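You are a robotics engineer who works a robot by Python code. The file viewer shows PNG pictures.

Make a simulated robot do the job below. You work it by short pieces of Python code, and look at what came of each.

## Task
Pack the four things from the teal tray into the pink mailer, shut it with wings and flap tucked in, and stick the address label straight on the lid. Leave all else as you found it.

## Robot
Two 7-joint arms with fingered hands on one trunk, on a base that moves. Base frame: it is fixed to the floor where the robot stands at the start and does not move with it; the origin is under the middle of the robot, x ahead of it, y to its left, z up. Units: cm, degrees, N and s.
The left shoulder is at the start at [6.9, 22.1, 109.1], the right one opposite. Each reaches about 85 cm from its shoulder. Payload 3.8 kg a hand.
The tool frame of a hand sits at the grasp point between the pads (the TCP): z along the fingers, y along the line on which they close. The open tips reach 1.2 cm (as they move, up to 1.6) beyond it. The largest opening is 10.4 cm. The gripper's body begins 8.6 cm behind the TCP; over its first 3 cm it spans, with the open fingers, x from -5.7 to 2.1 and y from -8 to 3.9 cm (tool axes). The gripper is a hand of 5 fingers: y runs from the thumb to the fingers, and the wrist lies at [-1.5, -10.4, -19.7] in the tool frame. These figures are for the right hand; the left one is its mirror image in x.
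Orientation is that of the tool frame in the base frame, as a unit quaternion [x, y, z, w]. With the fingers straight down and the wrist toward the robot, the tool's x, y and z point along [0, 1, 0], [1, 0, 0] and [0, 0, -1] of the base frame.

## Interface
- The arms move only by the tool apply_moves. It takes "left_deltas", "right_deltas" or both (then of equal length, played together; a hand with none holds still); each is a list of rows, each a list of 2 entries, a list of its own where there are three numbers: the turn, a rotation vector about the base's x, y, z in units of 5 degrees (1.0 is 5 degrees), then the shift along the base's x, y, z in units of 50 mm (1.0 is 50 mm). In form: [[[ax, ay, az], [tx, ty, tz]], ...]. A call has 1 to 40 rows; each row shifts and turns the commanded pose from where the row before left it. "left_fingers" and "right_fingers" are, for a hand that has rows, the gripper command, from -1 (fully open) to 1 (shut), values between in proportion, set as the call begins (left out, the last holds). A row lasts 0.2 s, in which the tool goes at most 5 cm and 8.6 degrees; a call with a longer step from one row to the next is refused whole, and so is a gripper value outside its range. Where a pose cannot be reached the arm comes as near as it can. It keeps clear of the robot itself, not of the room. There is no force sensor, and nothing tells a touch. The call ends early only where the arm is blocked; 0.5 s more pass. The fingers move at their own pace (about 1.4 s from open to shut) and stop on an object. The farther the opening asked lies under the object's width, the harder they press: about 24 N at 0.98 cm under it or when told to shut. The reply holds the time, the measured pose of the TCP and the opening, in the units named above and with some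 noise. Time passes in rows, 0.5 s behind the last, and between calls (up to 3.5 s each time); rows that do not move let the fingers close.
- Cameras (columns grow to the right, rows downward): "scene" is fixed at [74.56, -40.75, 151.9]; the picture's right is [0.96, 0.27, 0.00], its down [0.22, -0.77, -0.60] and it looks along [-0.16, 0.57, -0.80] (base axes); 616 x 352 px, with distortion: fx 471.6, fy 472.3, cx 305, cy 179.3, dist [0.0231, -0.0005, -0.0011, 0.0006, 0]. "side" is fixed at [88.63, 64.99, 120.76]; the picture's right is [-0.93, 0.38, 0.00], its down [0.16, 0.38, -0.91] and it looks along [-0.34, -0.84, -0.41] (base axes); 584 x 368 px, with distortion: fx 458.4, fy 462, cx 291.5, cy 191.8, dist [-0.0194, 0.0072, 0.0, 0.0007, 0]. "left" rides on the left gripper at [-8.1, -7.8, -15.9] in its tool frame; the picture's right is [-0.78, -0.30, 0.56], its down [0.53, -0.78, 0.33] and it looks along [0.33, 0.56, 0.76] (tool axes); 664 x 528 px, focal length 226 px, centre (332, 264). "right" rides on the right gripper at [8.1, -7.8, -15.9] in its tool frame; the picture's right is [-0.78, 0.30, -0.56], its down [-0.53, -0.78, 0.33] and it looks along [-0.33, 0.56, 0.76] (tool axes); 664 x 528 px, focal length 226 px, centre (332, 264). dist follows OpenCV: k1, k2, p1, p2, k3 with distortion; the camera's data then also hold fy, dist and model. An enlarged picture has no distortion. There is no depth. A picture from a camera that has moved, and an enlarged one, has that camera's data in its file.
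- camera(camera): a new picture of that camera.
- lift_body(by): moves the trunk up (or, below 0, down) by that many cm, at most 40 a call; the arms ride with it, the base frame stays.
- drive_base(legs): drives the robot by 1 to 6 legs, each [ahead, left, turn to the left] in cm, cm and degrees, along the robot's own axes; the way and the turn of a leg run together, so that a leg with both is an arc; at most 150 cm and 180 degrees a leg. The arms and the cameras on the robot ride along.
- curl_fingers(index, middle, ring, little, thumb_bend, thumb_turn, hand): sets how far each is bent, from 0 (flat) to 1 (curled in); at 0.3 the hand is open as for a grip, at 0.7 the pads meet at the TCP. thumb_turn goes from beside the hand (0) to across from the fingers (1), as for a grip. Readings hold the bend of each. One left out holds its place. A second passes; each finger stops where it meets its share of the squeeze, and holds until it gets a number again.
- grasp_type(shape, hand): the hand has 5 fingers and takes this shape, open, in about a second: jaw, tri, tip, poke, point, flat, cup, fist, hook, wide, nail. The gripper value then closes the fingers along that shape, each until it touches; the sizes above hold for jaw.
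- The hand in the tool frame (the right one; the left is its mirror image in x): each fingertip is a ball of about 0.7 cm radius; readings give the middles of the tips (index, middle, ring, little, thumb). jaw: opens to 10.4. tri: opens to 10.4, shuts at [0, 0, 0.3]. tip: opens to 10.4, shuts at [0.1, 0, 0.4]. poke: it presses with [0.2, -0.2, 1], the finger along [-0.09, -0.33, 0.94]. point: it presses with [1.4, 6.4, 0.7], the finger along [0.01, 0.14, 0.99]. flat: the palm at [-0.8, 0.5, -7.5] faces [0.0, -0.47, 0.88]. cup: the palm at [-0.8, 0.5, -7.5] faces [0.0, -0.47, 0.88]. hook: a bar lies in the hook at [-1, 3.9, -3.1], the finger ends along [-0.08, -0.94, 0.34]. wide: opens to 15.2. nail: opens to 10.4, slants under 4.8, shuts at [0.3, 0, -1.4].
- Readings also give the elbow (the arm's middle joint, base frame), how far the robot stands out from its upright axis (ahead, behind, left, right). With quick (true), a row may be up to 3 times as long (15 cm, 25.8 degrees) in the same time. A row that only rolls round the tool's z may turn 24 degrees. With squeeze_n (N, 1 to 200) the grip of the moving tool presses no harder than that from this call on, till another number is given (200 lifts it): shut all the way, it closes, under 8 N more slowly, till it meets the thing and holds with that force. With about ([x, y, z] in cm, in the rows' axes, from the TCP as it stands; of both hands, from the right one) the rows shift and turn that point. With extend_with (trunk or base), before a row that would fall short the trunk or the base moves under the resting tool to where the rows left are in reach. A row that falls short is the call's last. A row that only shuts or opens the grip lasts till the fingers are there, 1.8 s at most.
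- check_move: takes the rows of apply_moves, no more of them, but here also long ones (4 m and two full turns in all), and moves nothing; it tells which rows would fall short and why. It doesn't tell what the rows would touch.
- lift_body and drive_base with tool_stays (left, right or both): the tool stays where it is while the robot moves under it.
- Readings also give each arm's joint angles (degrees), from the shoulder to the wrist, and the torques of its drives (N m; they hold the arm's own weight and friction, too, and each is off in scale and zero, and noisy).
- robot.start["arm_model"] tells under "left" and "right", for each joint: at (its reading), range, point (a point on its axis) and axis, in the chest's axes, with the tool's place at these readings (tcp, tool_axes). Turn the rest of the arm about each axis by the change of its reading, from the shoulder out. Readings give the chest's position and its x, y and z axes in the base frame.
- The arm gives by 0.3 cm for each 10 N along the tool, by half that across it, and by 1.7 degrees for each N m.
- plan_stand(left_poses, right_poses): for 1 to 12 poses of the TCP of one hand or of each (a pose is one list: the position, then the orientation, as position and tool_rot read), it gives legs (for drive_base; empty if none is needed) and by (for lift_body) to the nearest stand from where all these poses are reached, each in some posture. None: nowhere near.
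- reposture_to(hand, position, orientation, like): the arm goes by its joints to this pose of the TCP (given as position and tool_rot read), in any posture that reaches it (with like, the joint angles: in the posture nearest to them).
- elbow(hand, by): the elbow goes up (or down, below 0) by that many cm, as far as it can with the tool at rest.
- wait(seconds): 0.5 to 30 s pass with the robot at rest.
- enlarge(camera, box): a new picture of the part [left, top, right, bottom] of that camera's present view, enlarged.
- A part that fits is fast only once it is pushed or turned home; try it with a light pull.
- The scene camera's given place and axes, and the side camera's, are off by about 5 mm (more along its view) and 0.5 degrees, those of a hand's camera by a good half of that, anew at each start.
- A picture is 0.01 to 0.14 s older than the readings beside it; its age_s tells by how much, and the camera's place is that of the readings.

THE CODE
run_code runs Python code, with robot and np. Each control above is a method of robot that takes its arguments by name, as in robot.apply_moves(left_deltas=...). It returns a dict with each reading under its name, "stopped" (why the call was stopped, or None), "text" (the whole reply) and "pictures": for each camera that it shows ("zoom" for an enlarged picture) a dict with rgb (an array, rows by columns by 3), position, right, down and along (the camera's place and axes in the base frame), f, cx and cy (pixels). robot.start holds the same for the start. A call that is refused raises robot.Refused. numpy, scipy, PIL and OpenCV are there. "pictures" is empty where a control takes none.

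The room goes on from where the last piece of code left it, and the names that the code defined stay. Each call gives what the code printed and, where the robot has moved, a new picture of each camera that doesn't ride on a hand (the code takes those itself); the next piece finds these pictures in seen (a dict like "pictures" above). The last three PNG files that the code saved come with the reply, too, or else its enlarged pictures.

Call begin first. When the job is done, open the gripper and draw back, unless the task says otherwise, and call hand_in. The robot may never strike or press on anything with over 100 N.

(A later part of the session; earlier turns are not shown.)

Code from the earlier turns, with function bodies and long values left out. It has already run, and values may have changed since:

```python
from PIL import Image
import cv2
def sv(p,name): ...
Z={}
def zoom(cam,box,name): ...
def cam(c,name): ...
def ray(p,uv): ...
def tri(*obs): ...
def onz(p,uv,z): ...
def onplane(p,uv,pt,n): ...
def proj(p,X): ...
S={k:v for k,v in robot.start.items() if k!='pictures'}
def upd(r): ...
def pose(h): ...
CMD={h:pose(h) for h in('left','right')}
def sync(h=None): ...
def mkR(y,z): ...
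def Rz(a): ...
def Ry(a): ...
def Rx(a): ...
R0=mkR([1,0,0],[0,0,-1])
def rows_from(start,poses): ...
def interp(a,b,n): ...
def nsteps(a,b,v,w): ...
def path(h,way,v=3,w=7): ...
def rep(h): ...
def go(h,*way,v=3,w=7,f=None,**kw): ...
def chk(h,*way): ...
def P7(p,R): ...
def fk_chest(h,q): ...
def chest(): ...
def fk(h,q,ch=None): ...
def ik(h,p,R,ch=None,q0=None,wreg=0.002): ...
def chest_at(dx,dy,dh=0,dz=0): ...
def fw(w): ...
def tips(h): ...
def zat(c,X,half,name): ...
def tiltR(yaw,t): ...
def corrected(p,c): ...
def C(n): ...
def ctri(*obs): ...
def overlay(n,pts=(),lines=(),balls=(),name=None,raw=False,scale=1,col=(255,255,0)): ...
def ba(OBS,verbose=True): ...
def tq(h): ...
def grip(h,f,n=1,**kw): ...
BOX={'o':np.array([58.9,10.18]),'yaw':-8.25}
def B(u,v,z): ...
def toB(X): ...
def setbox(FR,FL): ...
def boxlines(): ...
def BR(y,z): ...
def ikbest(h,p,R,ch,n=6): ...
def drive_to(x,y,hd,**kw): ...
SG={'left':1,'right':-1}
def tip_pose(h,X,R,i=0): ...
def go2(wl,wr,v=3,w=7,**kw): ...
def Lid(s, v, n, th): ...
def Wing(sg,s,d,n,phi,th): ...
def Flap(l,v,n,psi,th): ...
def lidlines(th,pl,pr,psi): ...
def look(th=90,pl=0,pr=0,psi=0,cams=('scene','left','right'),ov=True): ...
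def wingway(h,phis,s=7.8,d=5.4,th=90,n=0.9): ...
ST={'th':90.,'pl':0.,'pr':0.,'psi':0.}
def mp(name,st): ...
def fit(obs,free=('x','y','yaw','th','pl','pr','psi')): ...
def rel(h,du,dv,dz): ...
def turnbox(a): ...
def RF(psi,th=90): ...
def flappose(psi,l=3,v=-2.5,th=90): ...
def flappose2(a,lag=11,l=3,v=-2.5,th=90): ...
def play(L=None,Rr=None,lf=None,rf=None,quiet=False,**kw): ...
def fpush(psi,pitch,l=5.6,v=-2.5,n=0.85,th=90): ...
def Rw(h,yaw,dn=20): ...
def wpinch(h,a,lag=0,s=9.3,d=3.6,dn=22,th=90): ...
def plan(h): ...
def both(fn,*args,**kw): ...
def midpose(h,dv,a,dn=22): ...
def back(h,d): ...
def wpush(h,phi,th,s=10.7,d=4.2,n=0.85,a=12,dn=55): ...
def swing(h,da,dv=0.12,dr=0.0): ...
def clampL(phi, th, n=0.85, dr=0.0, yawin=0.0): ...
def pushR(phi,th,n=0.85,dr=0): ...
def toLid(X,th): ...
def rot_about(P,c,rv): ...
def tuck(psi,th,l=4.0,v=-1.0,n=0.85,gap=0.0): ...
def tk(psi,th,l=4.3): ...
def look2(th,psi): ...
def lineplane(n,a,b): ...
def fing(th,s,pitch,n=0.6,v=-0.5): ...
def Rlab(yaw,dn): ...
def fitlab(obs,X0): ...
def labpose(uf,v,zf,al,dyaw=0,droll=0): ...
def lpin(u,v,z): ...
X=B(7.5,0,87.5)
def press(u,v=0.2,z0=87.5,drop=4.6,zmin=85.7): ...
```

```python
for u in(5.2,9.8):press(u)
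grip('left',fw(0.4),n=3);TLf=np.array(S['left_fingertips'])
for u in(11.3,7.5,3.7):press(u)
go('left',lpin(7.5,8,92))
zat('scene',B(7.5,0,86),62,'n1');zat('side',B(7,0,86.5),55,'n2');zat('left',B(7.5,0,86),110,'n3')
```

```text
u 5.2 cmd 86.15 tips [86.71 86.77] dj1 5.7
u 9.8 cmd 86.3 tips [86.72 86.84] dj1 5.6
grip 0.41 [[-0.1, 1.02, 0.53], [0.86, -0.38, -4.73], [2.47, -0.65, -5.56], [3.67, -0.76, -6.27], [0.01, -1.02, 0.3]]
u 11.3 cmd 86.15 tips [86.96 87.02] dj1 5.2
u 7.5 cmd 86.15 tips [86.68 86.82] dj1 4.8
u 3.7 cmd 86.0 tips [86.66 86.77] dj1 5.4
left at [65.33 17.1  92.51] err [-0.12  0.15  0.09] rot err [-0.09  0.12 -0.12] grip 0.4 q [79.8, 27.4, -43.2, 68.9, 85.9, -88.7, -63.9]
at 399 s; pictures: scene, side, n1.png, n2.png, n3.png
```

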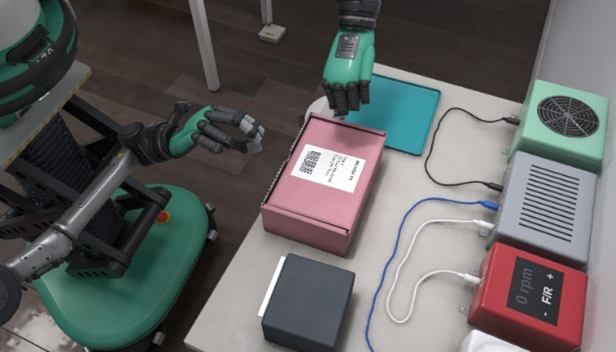

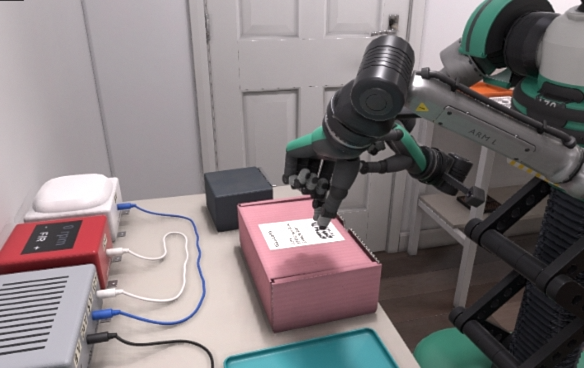

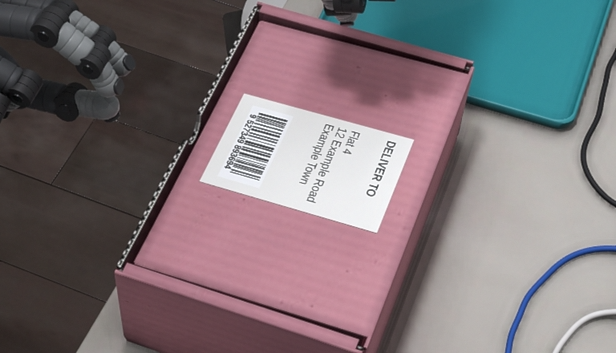

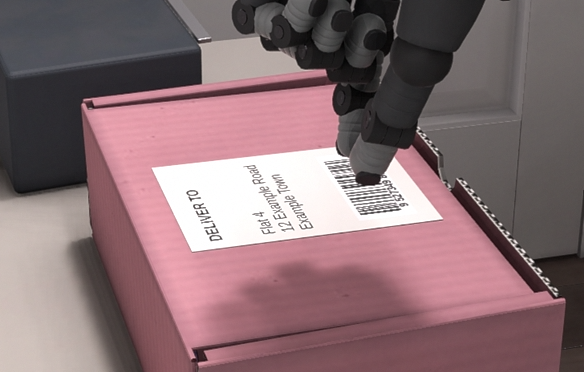

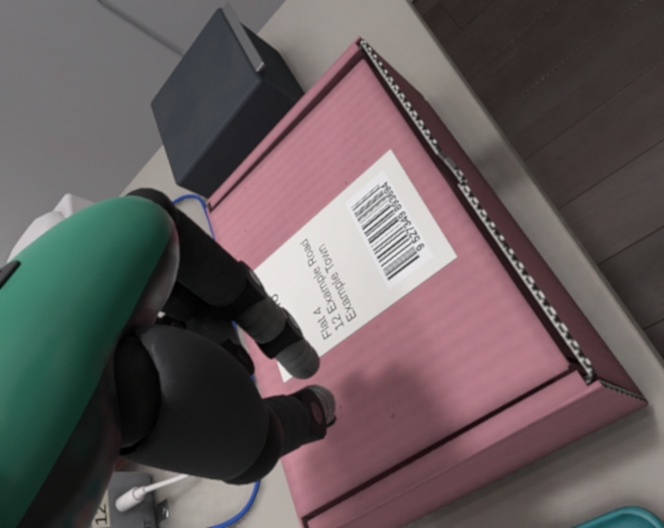

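```python
Z['n0']=Z['n1']
go('left',lpin(7.3,0.2,88.2),quiet=True,v=1.5)
go('left',lpin(7.3,0.2,87.3),quiet=True,v=0.5);t0=tq('left')[0]
go('left',lpin(7.3,0.2,86.65),quiet=True,v=0.3);print(t0-tq('left')[0])
go('left',lpin(7.9,0.2,86.65),v=0.15)
go('left',lpin(7.9,0.2,88.5),v=0.6,quiet=True)
go('left',lpin(7.5,14,95))
zat('scene',B(7.5,0,86),62,'n1')
a=Z['n0']['rgb'].astype(np.float32).mean(2);b=Z['n1']['rgb'].astype(np.float32).mean(2)
def shift(box):
    l,t,r,bt=box;m=cv2.matchTemplate(b[max(t-20,0):bt+20,l-20:r+20],a[t:bt,l:r],cv2.TM_CCOEFF_NORMED);_,mx,_,loc=cv2.minMaxLoc(m);return loc[0]-20,loc[1]-min(20,t),round(mx,2)
print('label',shift((215,110,300,190)),shift((365,130,420,215)),'box corners',shift((105,250,145,290)),shift((450,50,485,85)))
```

```text
1.3199999999999985
left at [64.99  9.   87.17] err [-0.12 -0.14  0.1 ] rot err [-0.08  0.12 -0.24] grip 0.52 q [76.5, 18.9, -47.1, 66.6, 80.1, -81.1, -61.5]
left at [65.94 22.82 95.22] err [-0.07 -0.1  -0.2 ] rot err [ 0.03  0.12 -0.11] grip 0.37 q [82.5, 31.4, -40.2, 65.5, 88.3, -94.2, -68.6]
label (0, 0, 1.0) (0, 0, 1.0) box corners (0, 0, 1.0) (0, 0, 0.93)
at 407 s; pictures: scene, side, n1.png
```

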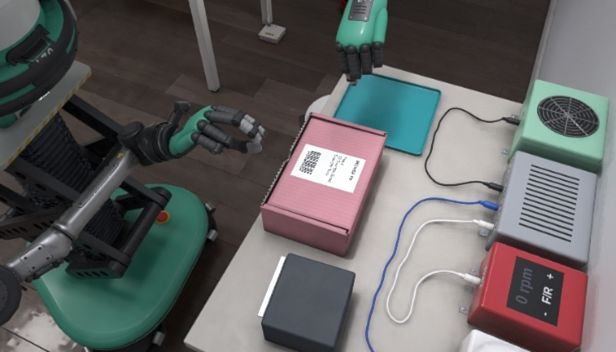

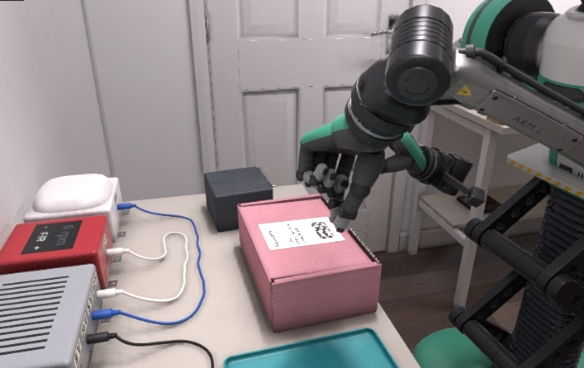

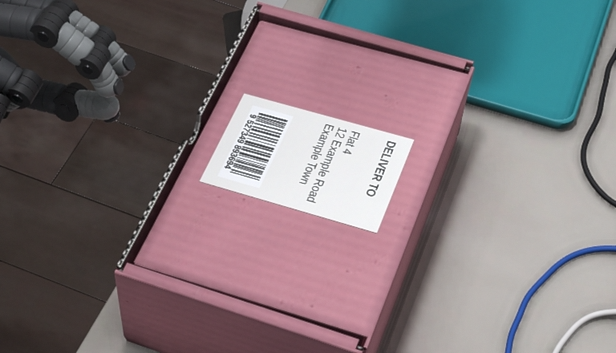

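```python
go('left',lpin(7.3,0.2,88.2),quiet=True,v=1.5)
go('left',lpin(7.3,0.2,87.3),quiet=True,v=0.5);t0=tq('left')
go('left',lpin(7.3,0.2,86.35),quiet=True,v=0.3);print(t0-tq('left'))
go('left',lpin(8.3,0.2,86.35),v=0.15);print(t0-tq('left'),toB(tips('left'))[[0,4]])
go('left',lpin(8.3,0.2,88.5),v=0.6,quiet=True)
go('left',lpin(7.5,14,95))
zat('scene',B(7.5,0,86),62,'n1')
b=Z['n1']['rgb'].astype(np.float32).mean(2)
print('label',shift((215,110,300,190)),shift((365,130,420,215)),'box corners',shift((105,250,145,290)),shift((450,50,485,85)))
```

```text
[ 3.97 -1.08  2.56  2.08  0.65  0.72  0.07]
left at [65.25  8.99 87.2 ] err [-0.26 -0.12  0.43] rot err [-0.19  0.24 -0.13] grip 0.27 q [77.1, 18.6, -47.6, 65.2, 80.7, -80.7, -62.2]
[ 3.19 -1.64  2.42  1.67  0.97  0.06  0.13] [[ 7.99 -0.73 86.83]
 [ 8.1   0.96 86.93]]
left at [65.99 22.84 95.31] err [-0.02 -0.08 -0.11] rot err [ 0.14 -0.   -0.1 ] grip 0.43 q [82.8, 31.4, -40.7, 65.0, 88.5, -94.0, -68.9]
label (6, 2, 0.96) (7, 2, 0.95) box corners (0, 0, 0.79) (0, 0, 0.78)
at 417 s; pictures: scene, side, n1.png
```

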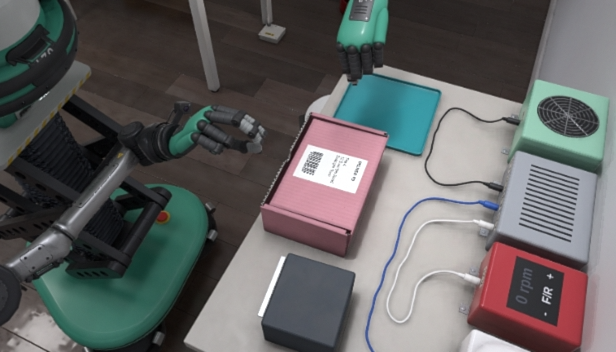

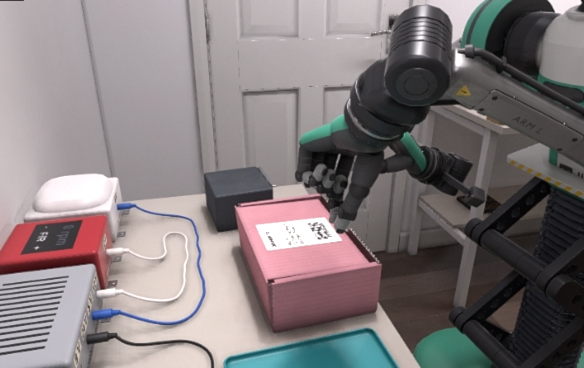

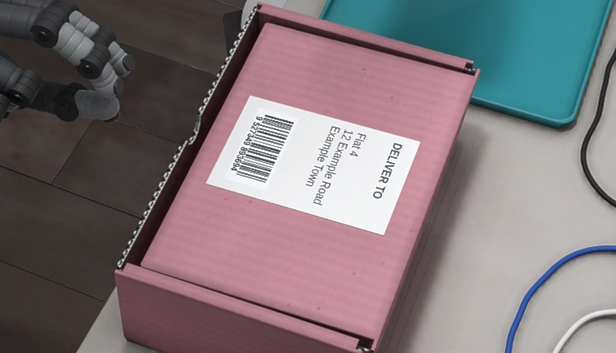

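```python
go('left',lpin(8.3,0.2,88.2),quiet=True,v=1.5)
go('left',lpin(8.3,0.2,87.3),quiet=True,v=0.5);t0=tq('left')
go('left',lpin(8.3,0.2,86.35),quiet=True,v=0.3);print(t0-tq('left'),toB(tips('left'))[[0,4]])
go('left',lpin(7.3,0.2,86.35),v=0.15);print(t0-tq('left'),toB(tips('left'))[[0,4]])
go('left',lpin(7.4,0.2,88.5),v=0.6,quiet=True)
go('left',lpin(7.5,14,95))
zat('scene',B(7.5,0,86),62,'n1')
b=Z['n1']['rgb'].astype(np.float32).mean(2)
print('label',shift((215,110,300,190)),shift((365,130,420,215)),'box corners',shift((105,250,145,290)),shift((450,50,485,85)))
zat('side',B(7,3,84),70,'n2')
```

```text
[ 4.5  -0.88  2.19  1.27  0.61  0.53  0.06] [[ 8.14 -0.69 86.76]
 [ 8.23  1.03 86.9 ]]
left at [64.6   9.04 87.19] err [ 0.09 -0.16  0.42] rot err [-0.23 -0.21 -0.02] grip 0.36 q [76.0, 20.3, -47.8, 68.8, 80.8, -80.2, -60.5]
[ 5.22 -0.87  3.4   1.07  0.45  1.01 -0.1 ] [[ 7.36 -0.96 86.83]
 [ 7.45  1.   86.92]]
left at [65.97 22.71 95.37] err [-0.04 -0.21 -0.05] rot err [0.02 0.12 0.  ] grip 0.33 q [82.7, 31.6, -40.9, 65.4, 88.9, -93.9, -68.6]
label (6, 2, 0.97) (6, 2, 0.95) box corners (0, 0, 0.79) (0, 0, 0.78)
at 426 s; pictures: scene, side, n1.png, n2.png
```

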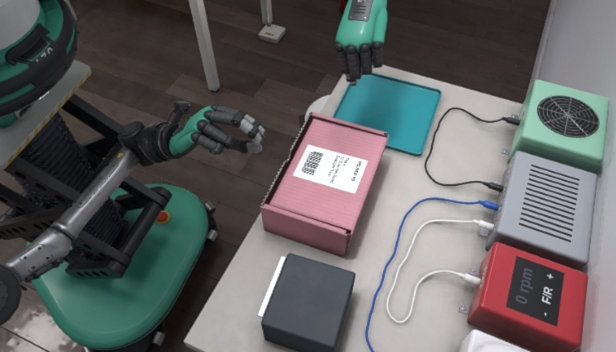

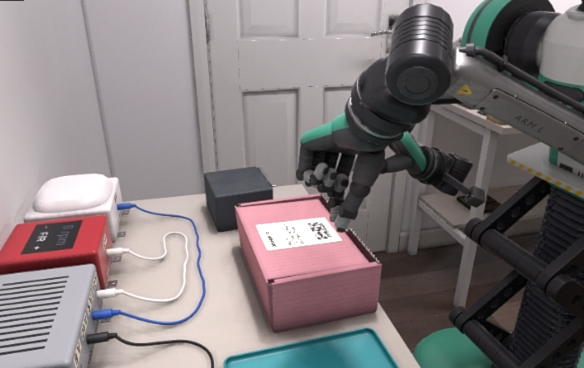

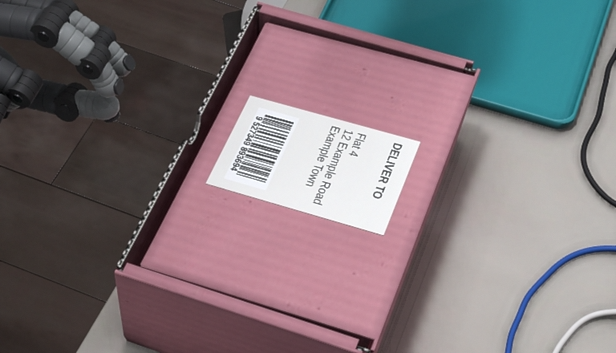

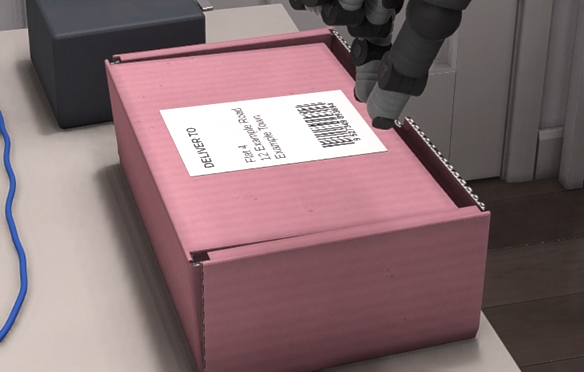

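```python
Rt=Rz(BOX['yaw'])*Ry(-30)*R0
w1=[(B(0,-8,99),Rlab(BOX['yaw'],35)),(B(-2,-12,99),Rt)]
chk('right',*w1)
go('right',*w1)
go('left',lpin(4,16,98))
drive_to(10,14.5,-6.5)
upd(robot.grasp_type(shape='jaw',hand='right'));grip('right',fw(5.2),n=5);upd(robot.wait(seconds=0.6))
TR=np.array(S['right_fingertips'])
Rt=Rz(BOX['yaw'])*Ry(-36)*R0
def thumbF(u,v=2.2,z=84.2): return (B(u,v,z)-Rt.apply(TR[4]),Rt)
p,R=thumbF(-0.7);print(toB(p+R.apply(TR)))
RB=Rz(BOX['yaw']-90)*R0*Ry(-2)
wl=[(B(17.8,12,96),RB),(B(17.8,1.7,92),RB),(B(17.5,1.7,85.2),RB)]
wr=[thumbF(-2.2,z=92),thumbF(-2.2,z=88),thumbF(-1.8)]
chk('left',*wl);chk('right',*wr)
```

```text
every row is in reach
right fingertips at the last pose, as now bent (base frame): [[56.7, -1.7, 100.0], [56.5, -3.4, 100.0], [50.3, -4.2, 104.6], [49.8, -5.4, 105.0], [53.9, -1.9, 98.6]]
right at [54.24 -2.07 99.24] err [0.11 0.   0.24] rot err [ 0.16 -0.13  0.08] grip 1.72 q [60.7, 30.7, -47.9, 133.3, 3.9, -100.1, 56.3]
left at [62.48 25.11 98.46] err [-0.24 -0.13  0.04] rot err [ 0.24 -0.01  0.02] grip 0.33 q [81.1, 37.9, -37.3, 75.7, 92.1, -97.5, -63.5]
[9.99, 14.55, -6.6] [13.39, 13.96, 109.61]
grip 5.16 [[0.7, 3.3, 0.43], [-1.07, 3.23, 0.39], [-2.69, 3.38, -0.06], [-4.28, 3.56, -1.16], [-0.03, -3.43, 0.32]]
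[[ 4.81  2.93 88.07]
 [ 4.73  1.16 88.06]
 [ 4.59 -0.46 88.51]
 [ 4.09 -2.05 89.51]
 [-0.7   2.2  84.2 ]]
every row is in reach
left fingertips at the last pose, as now bent (base frame): [[74.6, 8.8, 84.8], [75.8, 10.0, 90.0], [77.6, 10.2, 90.6], [78.7, 10.1, 91.2], [74.9, 10.7, 84.9]]
every row is in reach
right fingertips at the last pose, as now bent (base frame): [[61.1, 12.1, 88.0], [61.0, 10.4, 88.0], [60.7, 8.9, 88.4], [60.0, 7.3, 89.4], [55.6, 12.0, 84.1]]
at 436 s; pictures: scene, side
```

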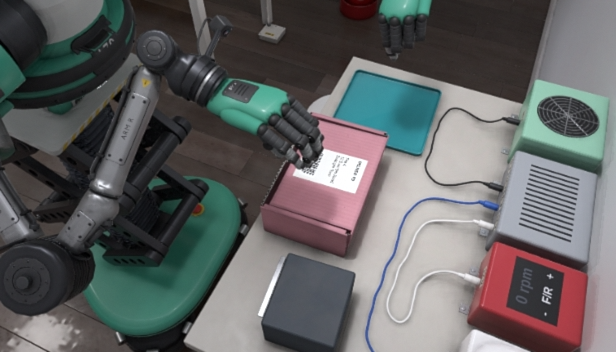

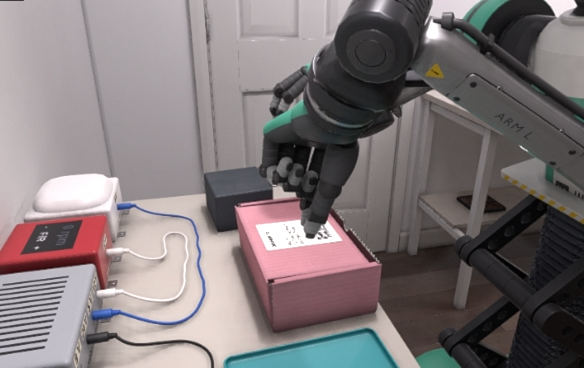

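```python
go('left',*wl[:2],f=fw(8.5))
go('left',(B(17.2,1.7,85.3),RB),v=1.5)
go('right',*wr,v=2)
print(toB(tips('left'))[[0,4]],toB(tips('right'))[4])
Z['n0']=zat('scene',B(8.5,-4,86),62,'n1')
tl0,tr0=tq('left'),tq('right')
for u in(-0.7,-0.2,0.3,0.55,0.8,1.0):
    go('right',thumbF(u),quiet=True,v=0.25);print(u,toB(tips('right'))[4,0].round(2),toB(tips('left'))[[0,4],0],tq('right')-tr0,tq('left')-tl0)
zat('scene',B(8.5,-4,86),62,'n1');zat('side',B(8,5,84),70,'n2')
```

```text
left at [75.04  9.66 91.8 ] err [-0.1  -0.04 -0.2 ] rot err [ 0.03  0.18 -0.09] grip 8.5 q [91.0, 5.8, -46.1, 37.2, 82.7, -90.2, -62.3]
left at [74.53  9.8  85.23] err [-0.01  0.04 -0.07] rot err [-0.1  -0.05 -0.09] grip 8.5 q [84.1, 8.1, -49.1, 41.1, 83.6, -84.7, -64.2]
right at [58.25 11.83 86.16] err [ 0.   -0.   -0.31] rot err [ 0.08 -0.13 -0.1 ] grip 5.17 q [53.4, 23.0, -76.3, 125.7, -25.4, -94.4, 73.3]
[[17.18 -3.28 84.94]
 [17.22  6.74 85.  ]] [-1.79  2.21 83.88]
-0.7 -0.73 [17.15 17.19] [ 1.21 -0.49  0.56 -1.   -0.19  0.04  0.08] [-0.22 -0.11 -0.1   0.27  0.   -0.01  0.04]
-0.2 -0.38 [17.15 17.19] [ 0.85  0.03  0.77 -0.39 -0.04  0.14  0.05] [-0.46  0.07 -0.14  0.35 -0.02 -0.02  0.03]
0.3 0.02 [17.03 17.19] [ 1.47  0.28  1.   -0.34 -0.31  0.16  0.09] [-0.53 -1.06 -0.54 -0.02  0.14 -0.43  0.1 ]
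0.55 0.29 [17.11 17.26] [ 1.53 -0.05  1.71 -1.21 -0.44  0.12  0.05] [-1.38 -1.06 -0.45  0.55  0.37 -0.69  0.18]
0.8 0.51 [17.23 17.42] [ 2.06  0.18  1.89 -0.97 -0.91  0.25  0.1 ] [-0.98 -1.26 -0.45  0.32  0.37 -0.82  0.18]
1.0 0.71 [17.33 17.6 ] [ 1.8   0.17  2.23 -1.02 -0.92  0.21  0.1 ] [-1.1  -1.44 -0.62  0.13  0.4  -0.93  0.17]
at 447 s; pictures: scene, side, n1.png, n2.png
```

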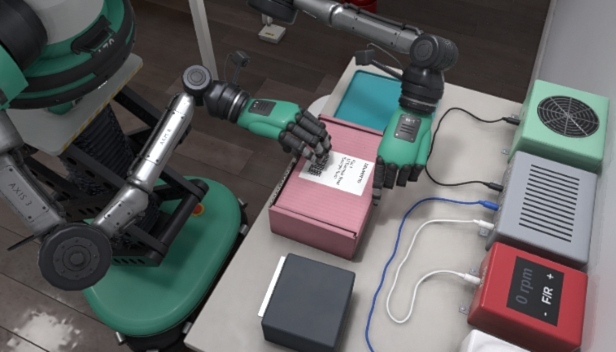

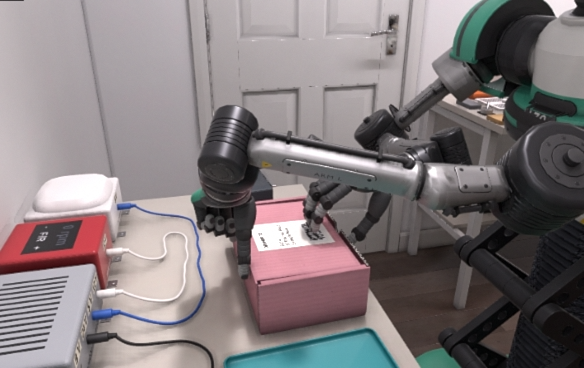

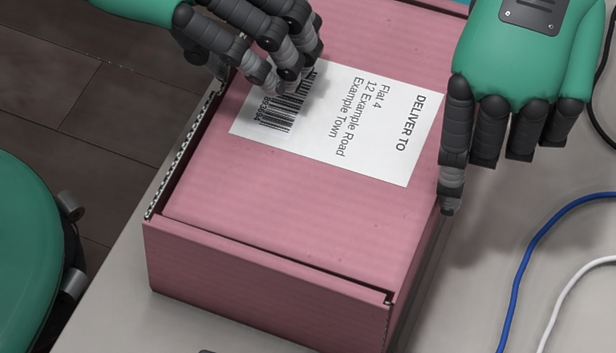

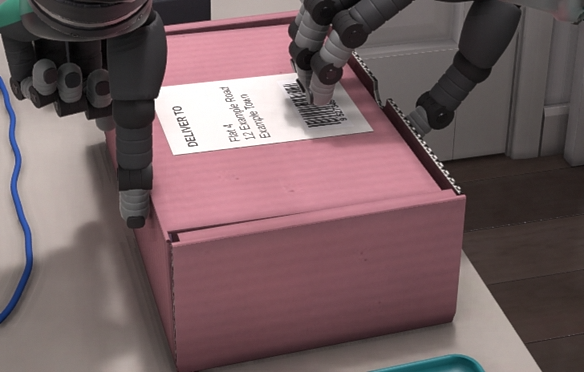

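```python
for u in(1.15,1.3):
    go('right',thumbF(u),quiet=True,v=0.25);print(u,toB(tips('right'))[4,0].round(2),toB(tips('left'))[[0,4],0],tq('right')-tr0,tq('left')-tl0)
upd(robot.wait(seconds=1.5))
zat('scene',B(9,-4,86),62,'k1')
go2([rel('left',0.5,0,0),rel('left',2,0,0)],[thumbF(0.6),thumbF(-1.2)],v=0.3)
go2([rel('left',0,2,10),rel('left',-8,22,14)],[thumbF(-2.5,z=92),thumbF(-4,v=-10,z=97)])
upd(robot.wait(seconds=5))
zat('scene',B(9,0,85),66,'n1');zat('right',B(8,0,86),125,'n3')
```

```text
1.15 0.85 [17.36 17.52] [ 2.56 -0.04  3.03 -1.25 -1.12  0.2   0.08] [-1.38 -1.08 -0.64  0.49  0.42 -0.98  0.21]
1.3 1.04 [17.38 17.59] [ 1.9   0.63  2.85 -1.19 -1.13  0.15  0.07] [-1.48 -1.2  -0.62  0.57  0.4  -1.09  0.22]
left at [76.58  9.52 85.44] err [ 0.05 -0.05  0.14] rot err [-0.21  0.07 -0.09] grip 8.7 q [92.0, -0.7, -48.5, 18.9, 83.7, -84.2, -74.7]
right at [58.77 11.75 86.37] err [-0.08 -0.03 -0.1 ] rot err [ 0.16 -0.06 -0.08] grip 5.16 q [53.7, 22.9, -75.7, 125.1, -24.9, -93.8, 73.1]
left at [72.22 26.9  98.39] err [ 1.58 -5.32 -0.91] rot err [-0.1  -0.16 -0.09] grip 8.7 q [86.7, 30.7, -39.2, 60.9, 91.3, -104.4, -59.5]
right at [56.    4.44 97.28] err [ 1.09  4.55 -1.99] rot err [ 0.19  0.12 -0.15] grip 5.16 q [56.6, 32.3, -59.0, 143.8, -9.2, -101.7, 61.6]
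SHORT left t: 454.7
left_position: [72.22, 26.9, 98.39]
left_tool_rot: [0.999, -0.048, -0.016, 0.0]
left_grip_width: 8.7
left_shape: tip
left_bend: [0.36, 0.93, 0.95, 0.96, 0.37, 0.99]
left_fingertips: [[-0.04, 4.99, 0.51], [0.92, -0.45, -4.73], [2.49, -0.64, -5.48], [3.6, -0.76, -6.28], [-0.04, -5.07, 0.3]]
left_joint angles: [86.7, 30.7, -39.2, 60.9, 91.3, -104.4, -59.5]
left_joint torques: [16.92, 0.17, 4.06, 3.37, 0.71, 0.09, 0.02]
left_elbow: [46.55, 45.78, 104.15]
right_position: [56.0, 4.44, 97.28]
right_tool_rot: [0.705, 0.639, 0.208, 0.227]
right_grip_width: 5.16
right_shape: jaw
right_bend: [0.
left at [72.22 26.9  98.39] err [ 1.58 -5.32 -0.91] rot err [-0.1  -0.16 -0.09] grip 8.7 q [86.7, 30.7, -39.2, 60.9, 91.3, -104.4, -59.5]
Traceback (most recent call last):
  File "code104", line 7, in <module>
    go2([rel('left',0,2,10),rel('left',-8,22,14)],[thumbF(-2.5,z=92),thumbF(-4,v=-10,z=97)])
    ~~~^^^^^^^^^^^^^^^^^^^^^^^^^^^^^^^^^^^^^^^^^^^^^^^^^^^^^^^^^^^^^^^^^^^^^^^^^^^^^^^^^^^^^
  File "code35", line 12, in go2
    return play(L=L,Rr=Rr,**kw)
  File "code47", line 9, in play
    print('SHORT',h,r['text'][:600]);rep(h);sync(h);raise RuntimeError('short')
                                                    ^^^^^^^^^^^^^^^^^^^^^^^^^^^
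RuntimeError: short
at 455 s; pictures: scene, side, k1.png
```

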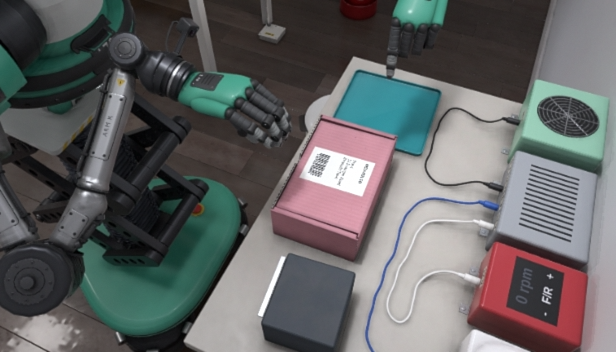

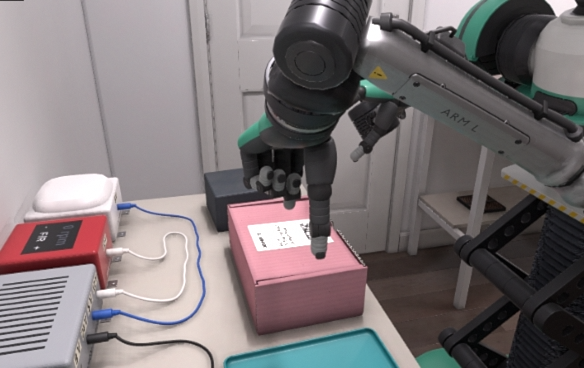

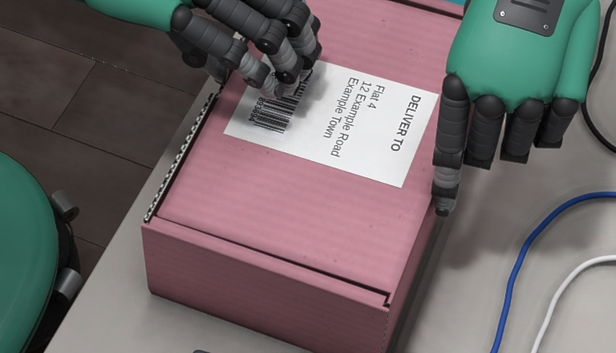

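```python
sync()
r=upd(robot.drive_base(legs=[[-8,0,0]]));sync()
go('left',rel('left',-4,10,3))
upd(robot.wait(seconds=8))
BOX['o']=B(1.6,0,0)[:2]
zat('scene',B(7.5,0,85),66,'n1');zat('side',B(7.5,3,84),70,'n2');zat('left',B(7.5,0,86),75,'n3')
```

```text
left at [ 61.21  38.09 101.1 ] err [-0.04 -0.14 -0.09] rot err [-0.01 -0.11 -0.11] grip 8.7 q [88.6, 46.0, -42.3, 65.8, 102.4, -108.8, -63.0]
at 466 s; pictures: scene, side, n1.png, n2.png, n3.png
```

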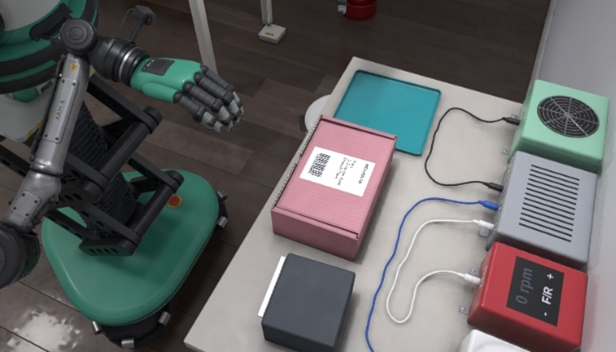

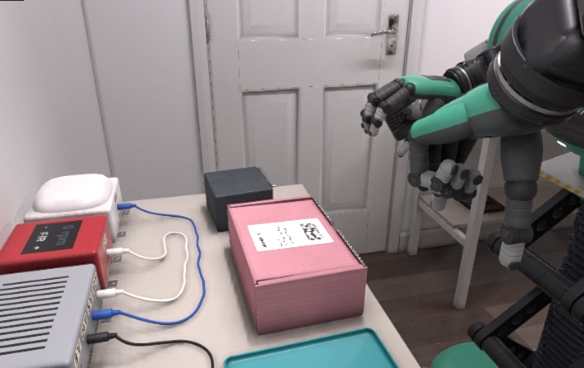

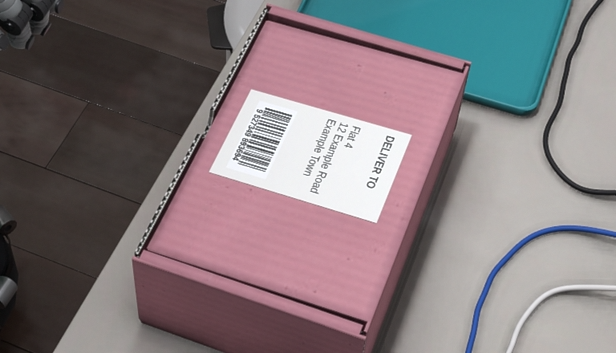

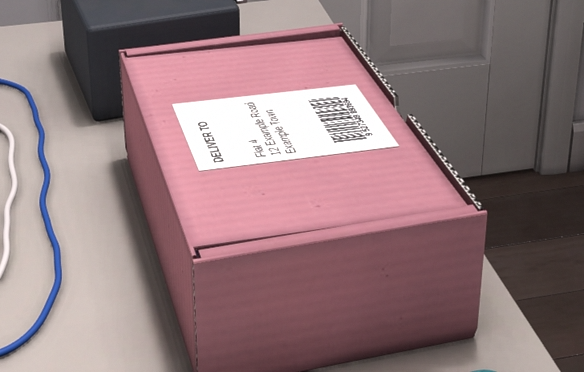

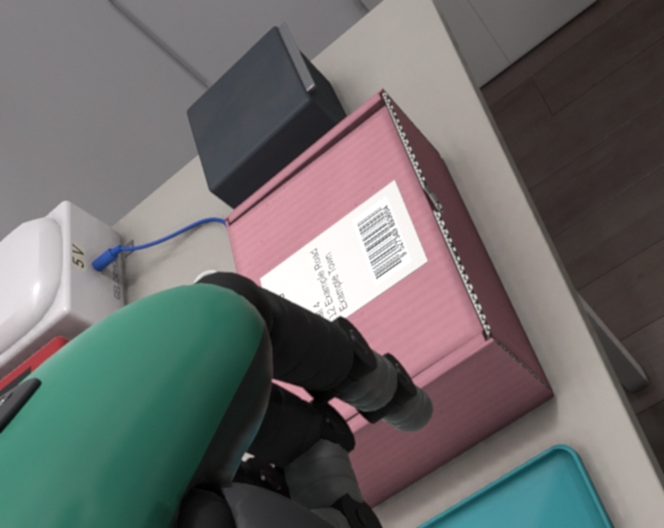

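```python
ST.update(th=-1.5)
fit({'n1':{'FR':(132,258),'FRb':(140,322),'FL':(267,5),'HL':(470,63),'HR':(365,336)},'n2':{'FL':(487,212),'FLb':(477,337),'HL':(193,259),'HR':(120,52),'FR':(341,25)},'n3':{'FR':(382,90),'FL':(491,338),'FLb':(552,396),'HR':(227,219)}},free=('x','y','yaw'))
lp,lR=fitlab({'n1':{'nl':(251,89),'fl':(412,134),'fr':(377,222),'nr':(209,171)},'n2':{'nl':(399,147),'fl':(197,171),'fr':(172,104),'nr':(356,84)},'n3':{'nl':(427,262),'nr':(394,181)}},B(7.5,0,86))
for h in SG: upd(robot.grasp_type(shape='jaw',hand=h))
play(L=[CMD['left']]*2,Rr=[CMD['right']]*2,lf=-1,rf=-1)
upd(robot.wait(seconds=3))
now=robot.camera(camera='scene')['pictures']['scene']['rgb'];st=robot.start['pictures']['scene']['rgb']
Image.fromarray(np.vstack([st,now])).save('cmp.png')
zat('scene',B(7.5,0,85),66,'fin')
```

```text
{'o': array([59.14,  9.57]), 'yaw': -6.089537959661917} {'th': -1.5, 'pl': 91.0, 'pr': 91.0, 'psi': 90.0} rms 0.12
label centre [ 7.42  0.24 86.08] yaw,pitch,roll rel box [-0.15 -2.01 -0.35] rms 0.057
[[ 1.74  4.03 85.86]
 [13.12  4.   86.26]
 [13.1  -3.55 86.31]
 [ 1.72 -3.52 85.91]]
left at [ 61.15  38.14 101.22] err [-0.1  -0.09  0.03] rot err [-0.11  0.12  0.  ] grip 10.3 q [88.6, 46.0, -42.3, 66.0, 102.4, -108.8, -62.8]
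right at [48.07  5.32 97.23] err [-0.05  0.07  0.04] rot err [0. 0. 0.] grip 10.31 q [56.6, 32.3, -59.0, 143.8, -9.3, -101.6, 61.6]
at 471 s; pictures: scene, side, n3.png, cmp.png, fin.png
```

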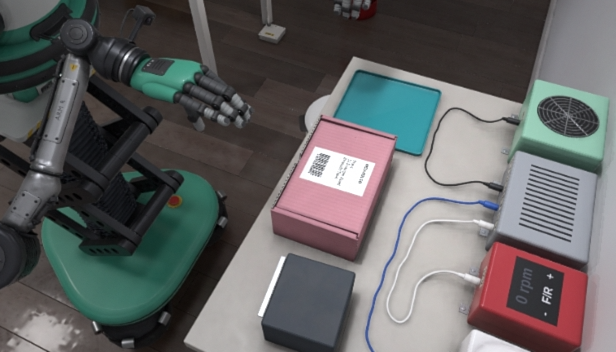

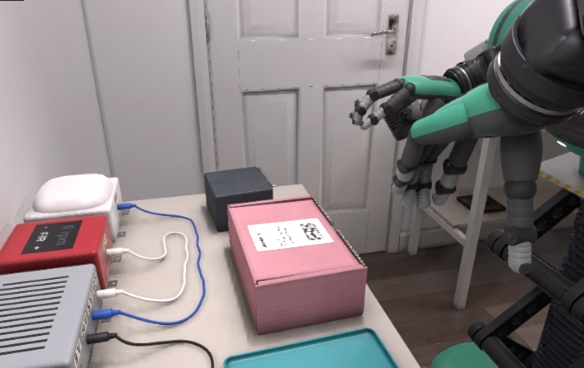

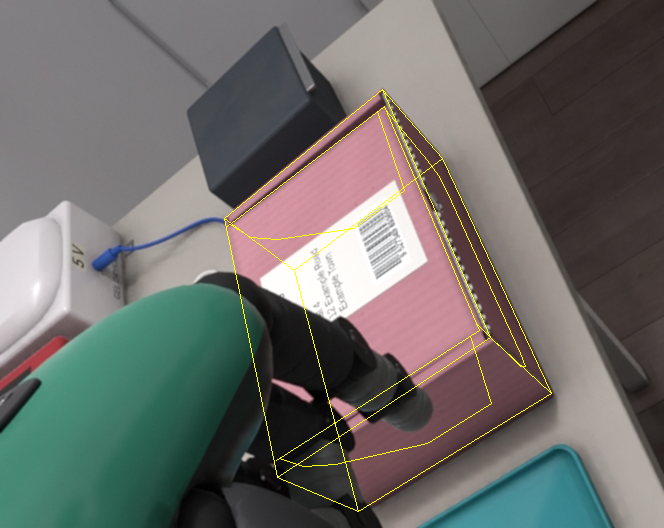

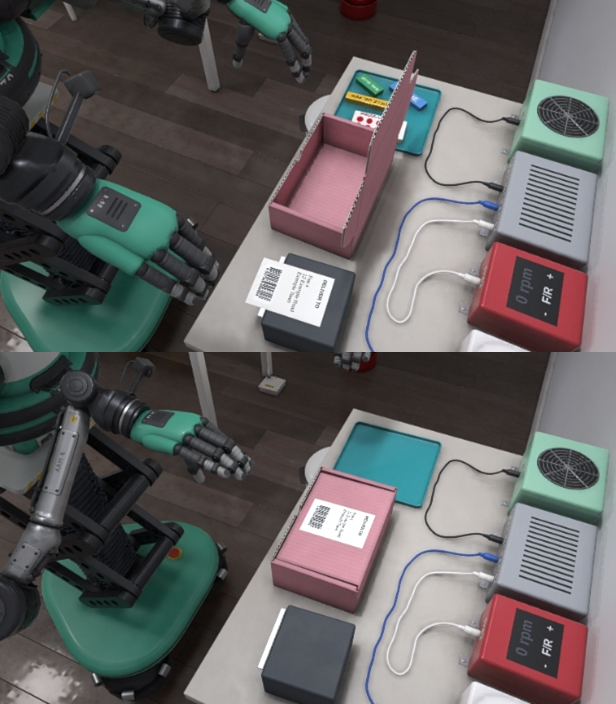

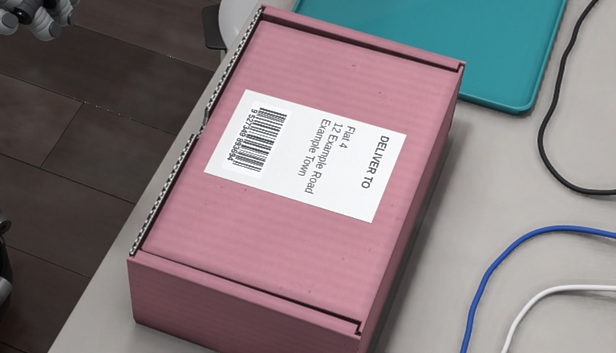

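Request:
hand_in()

```text
Handed in.
```

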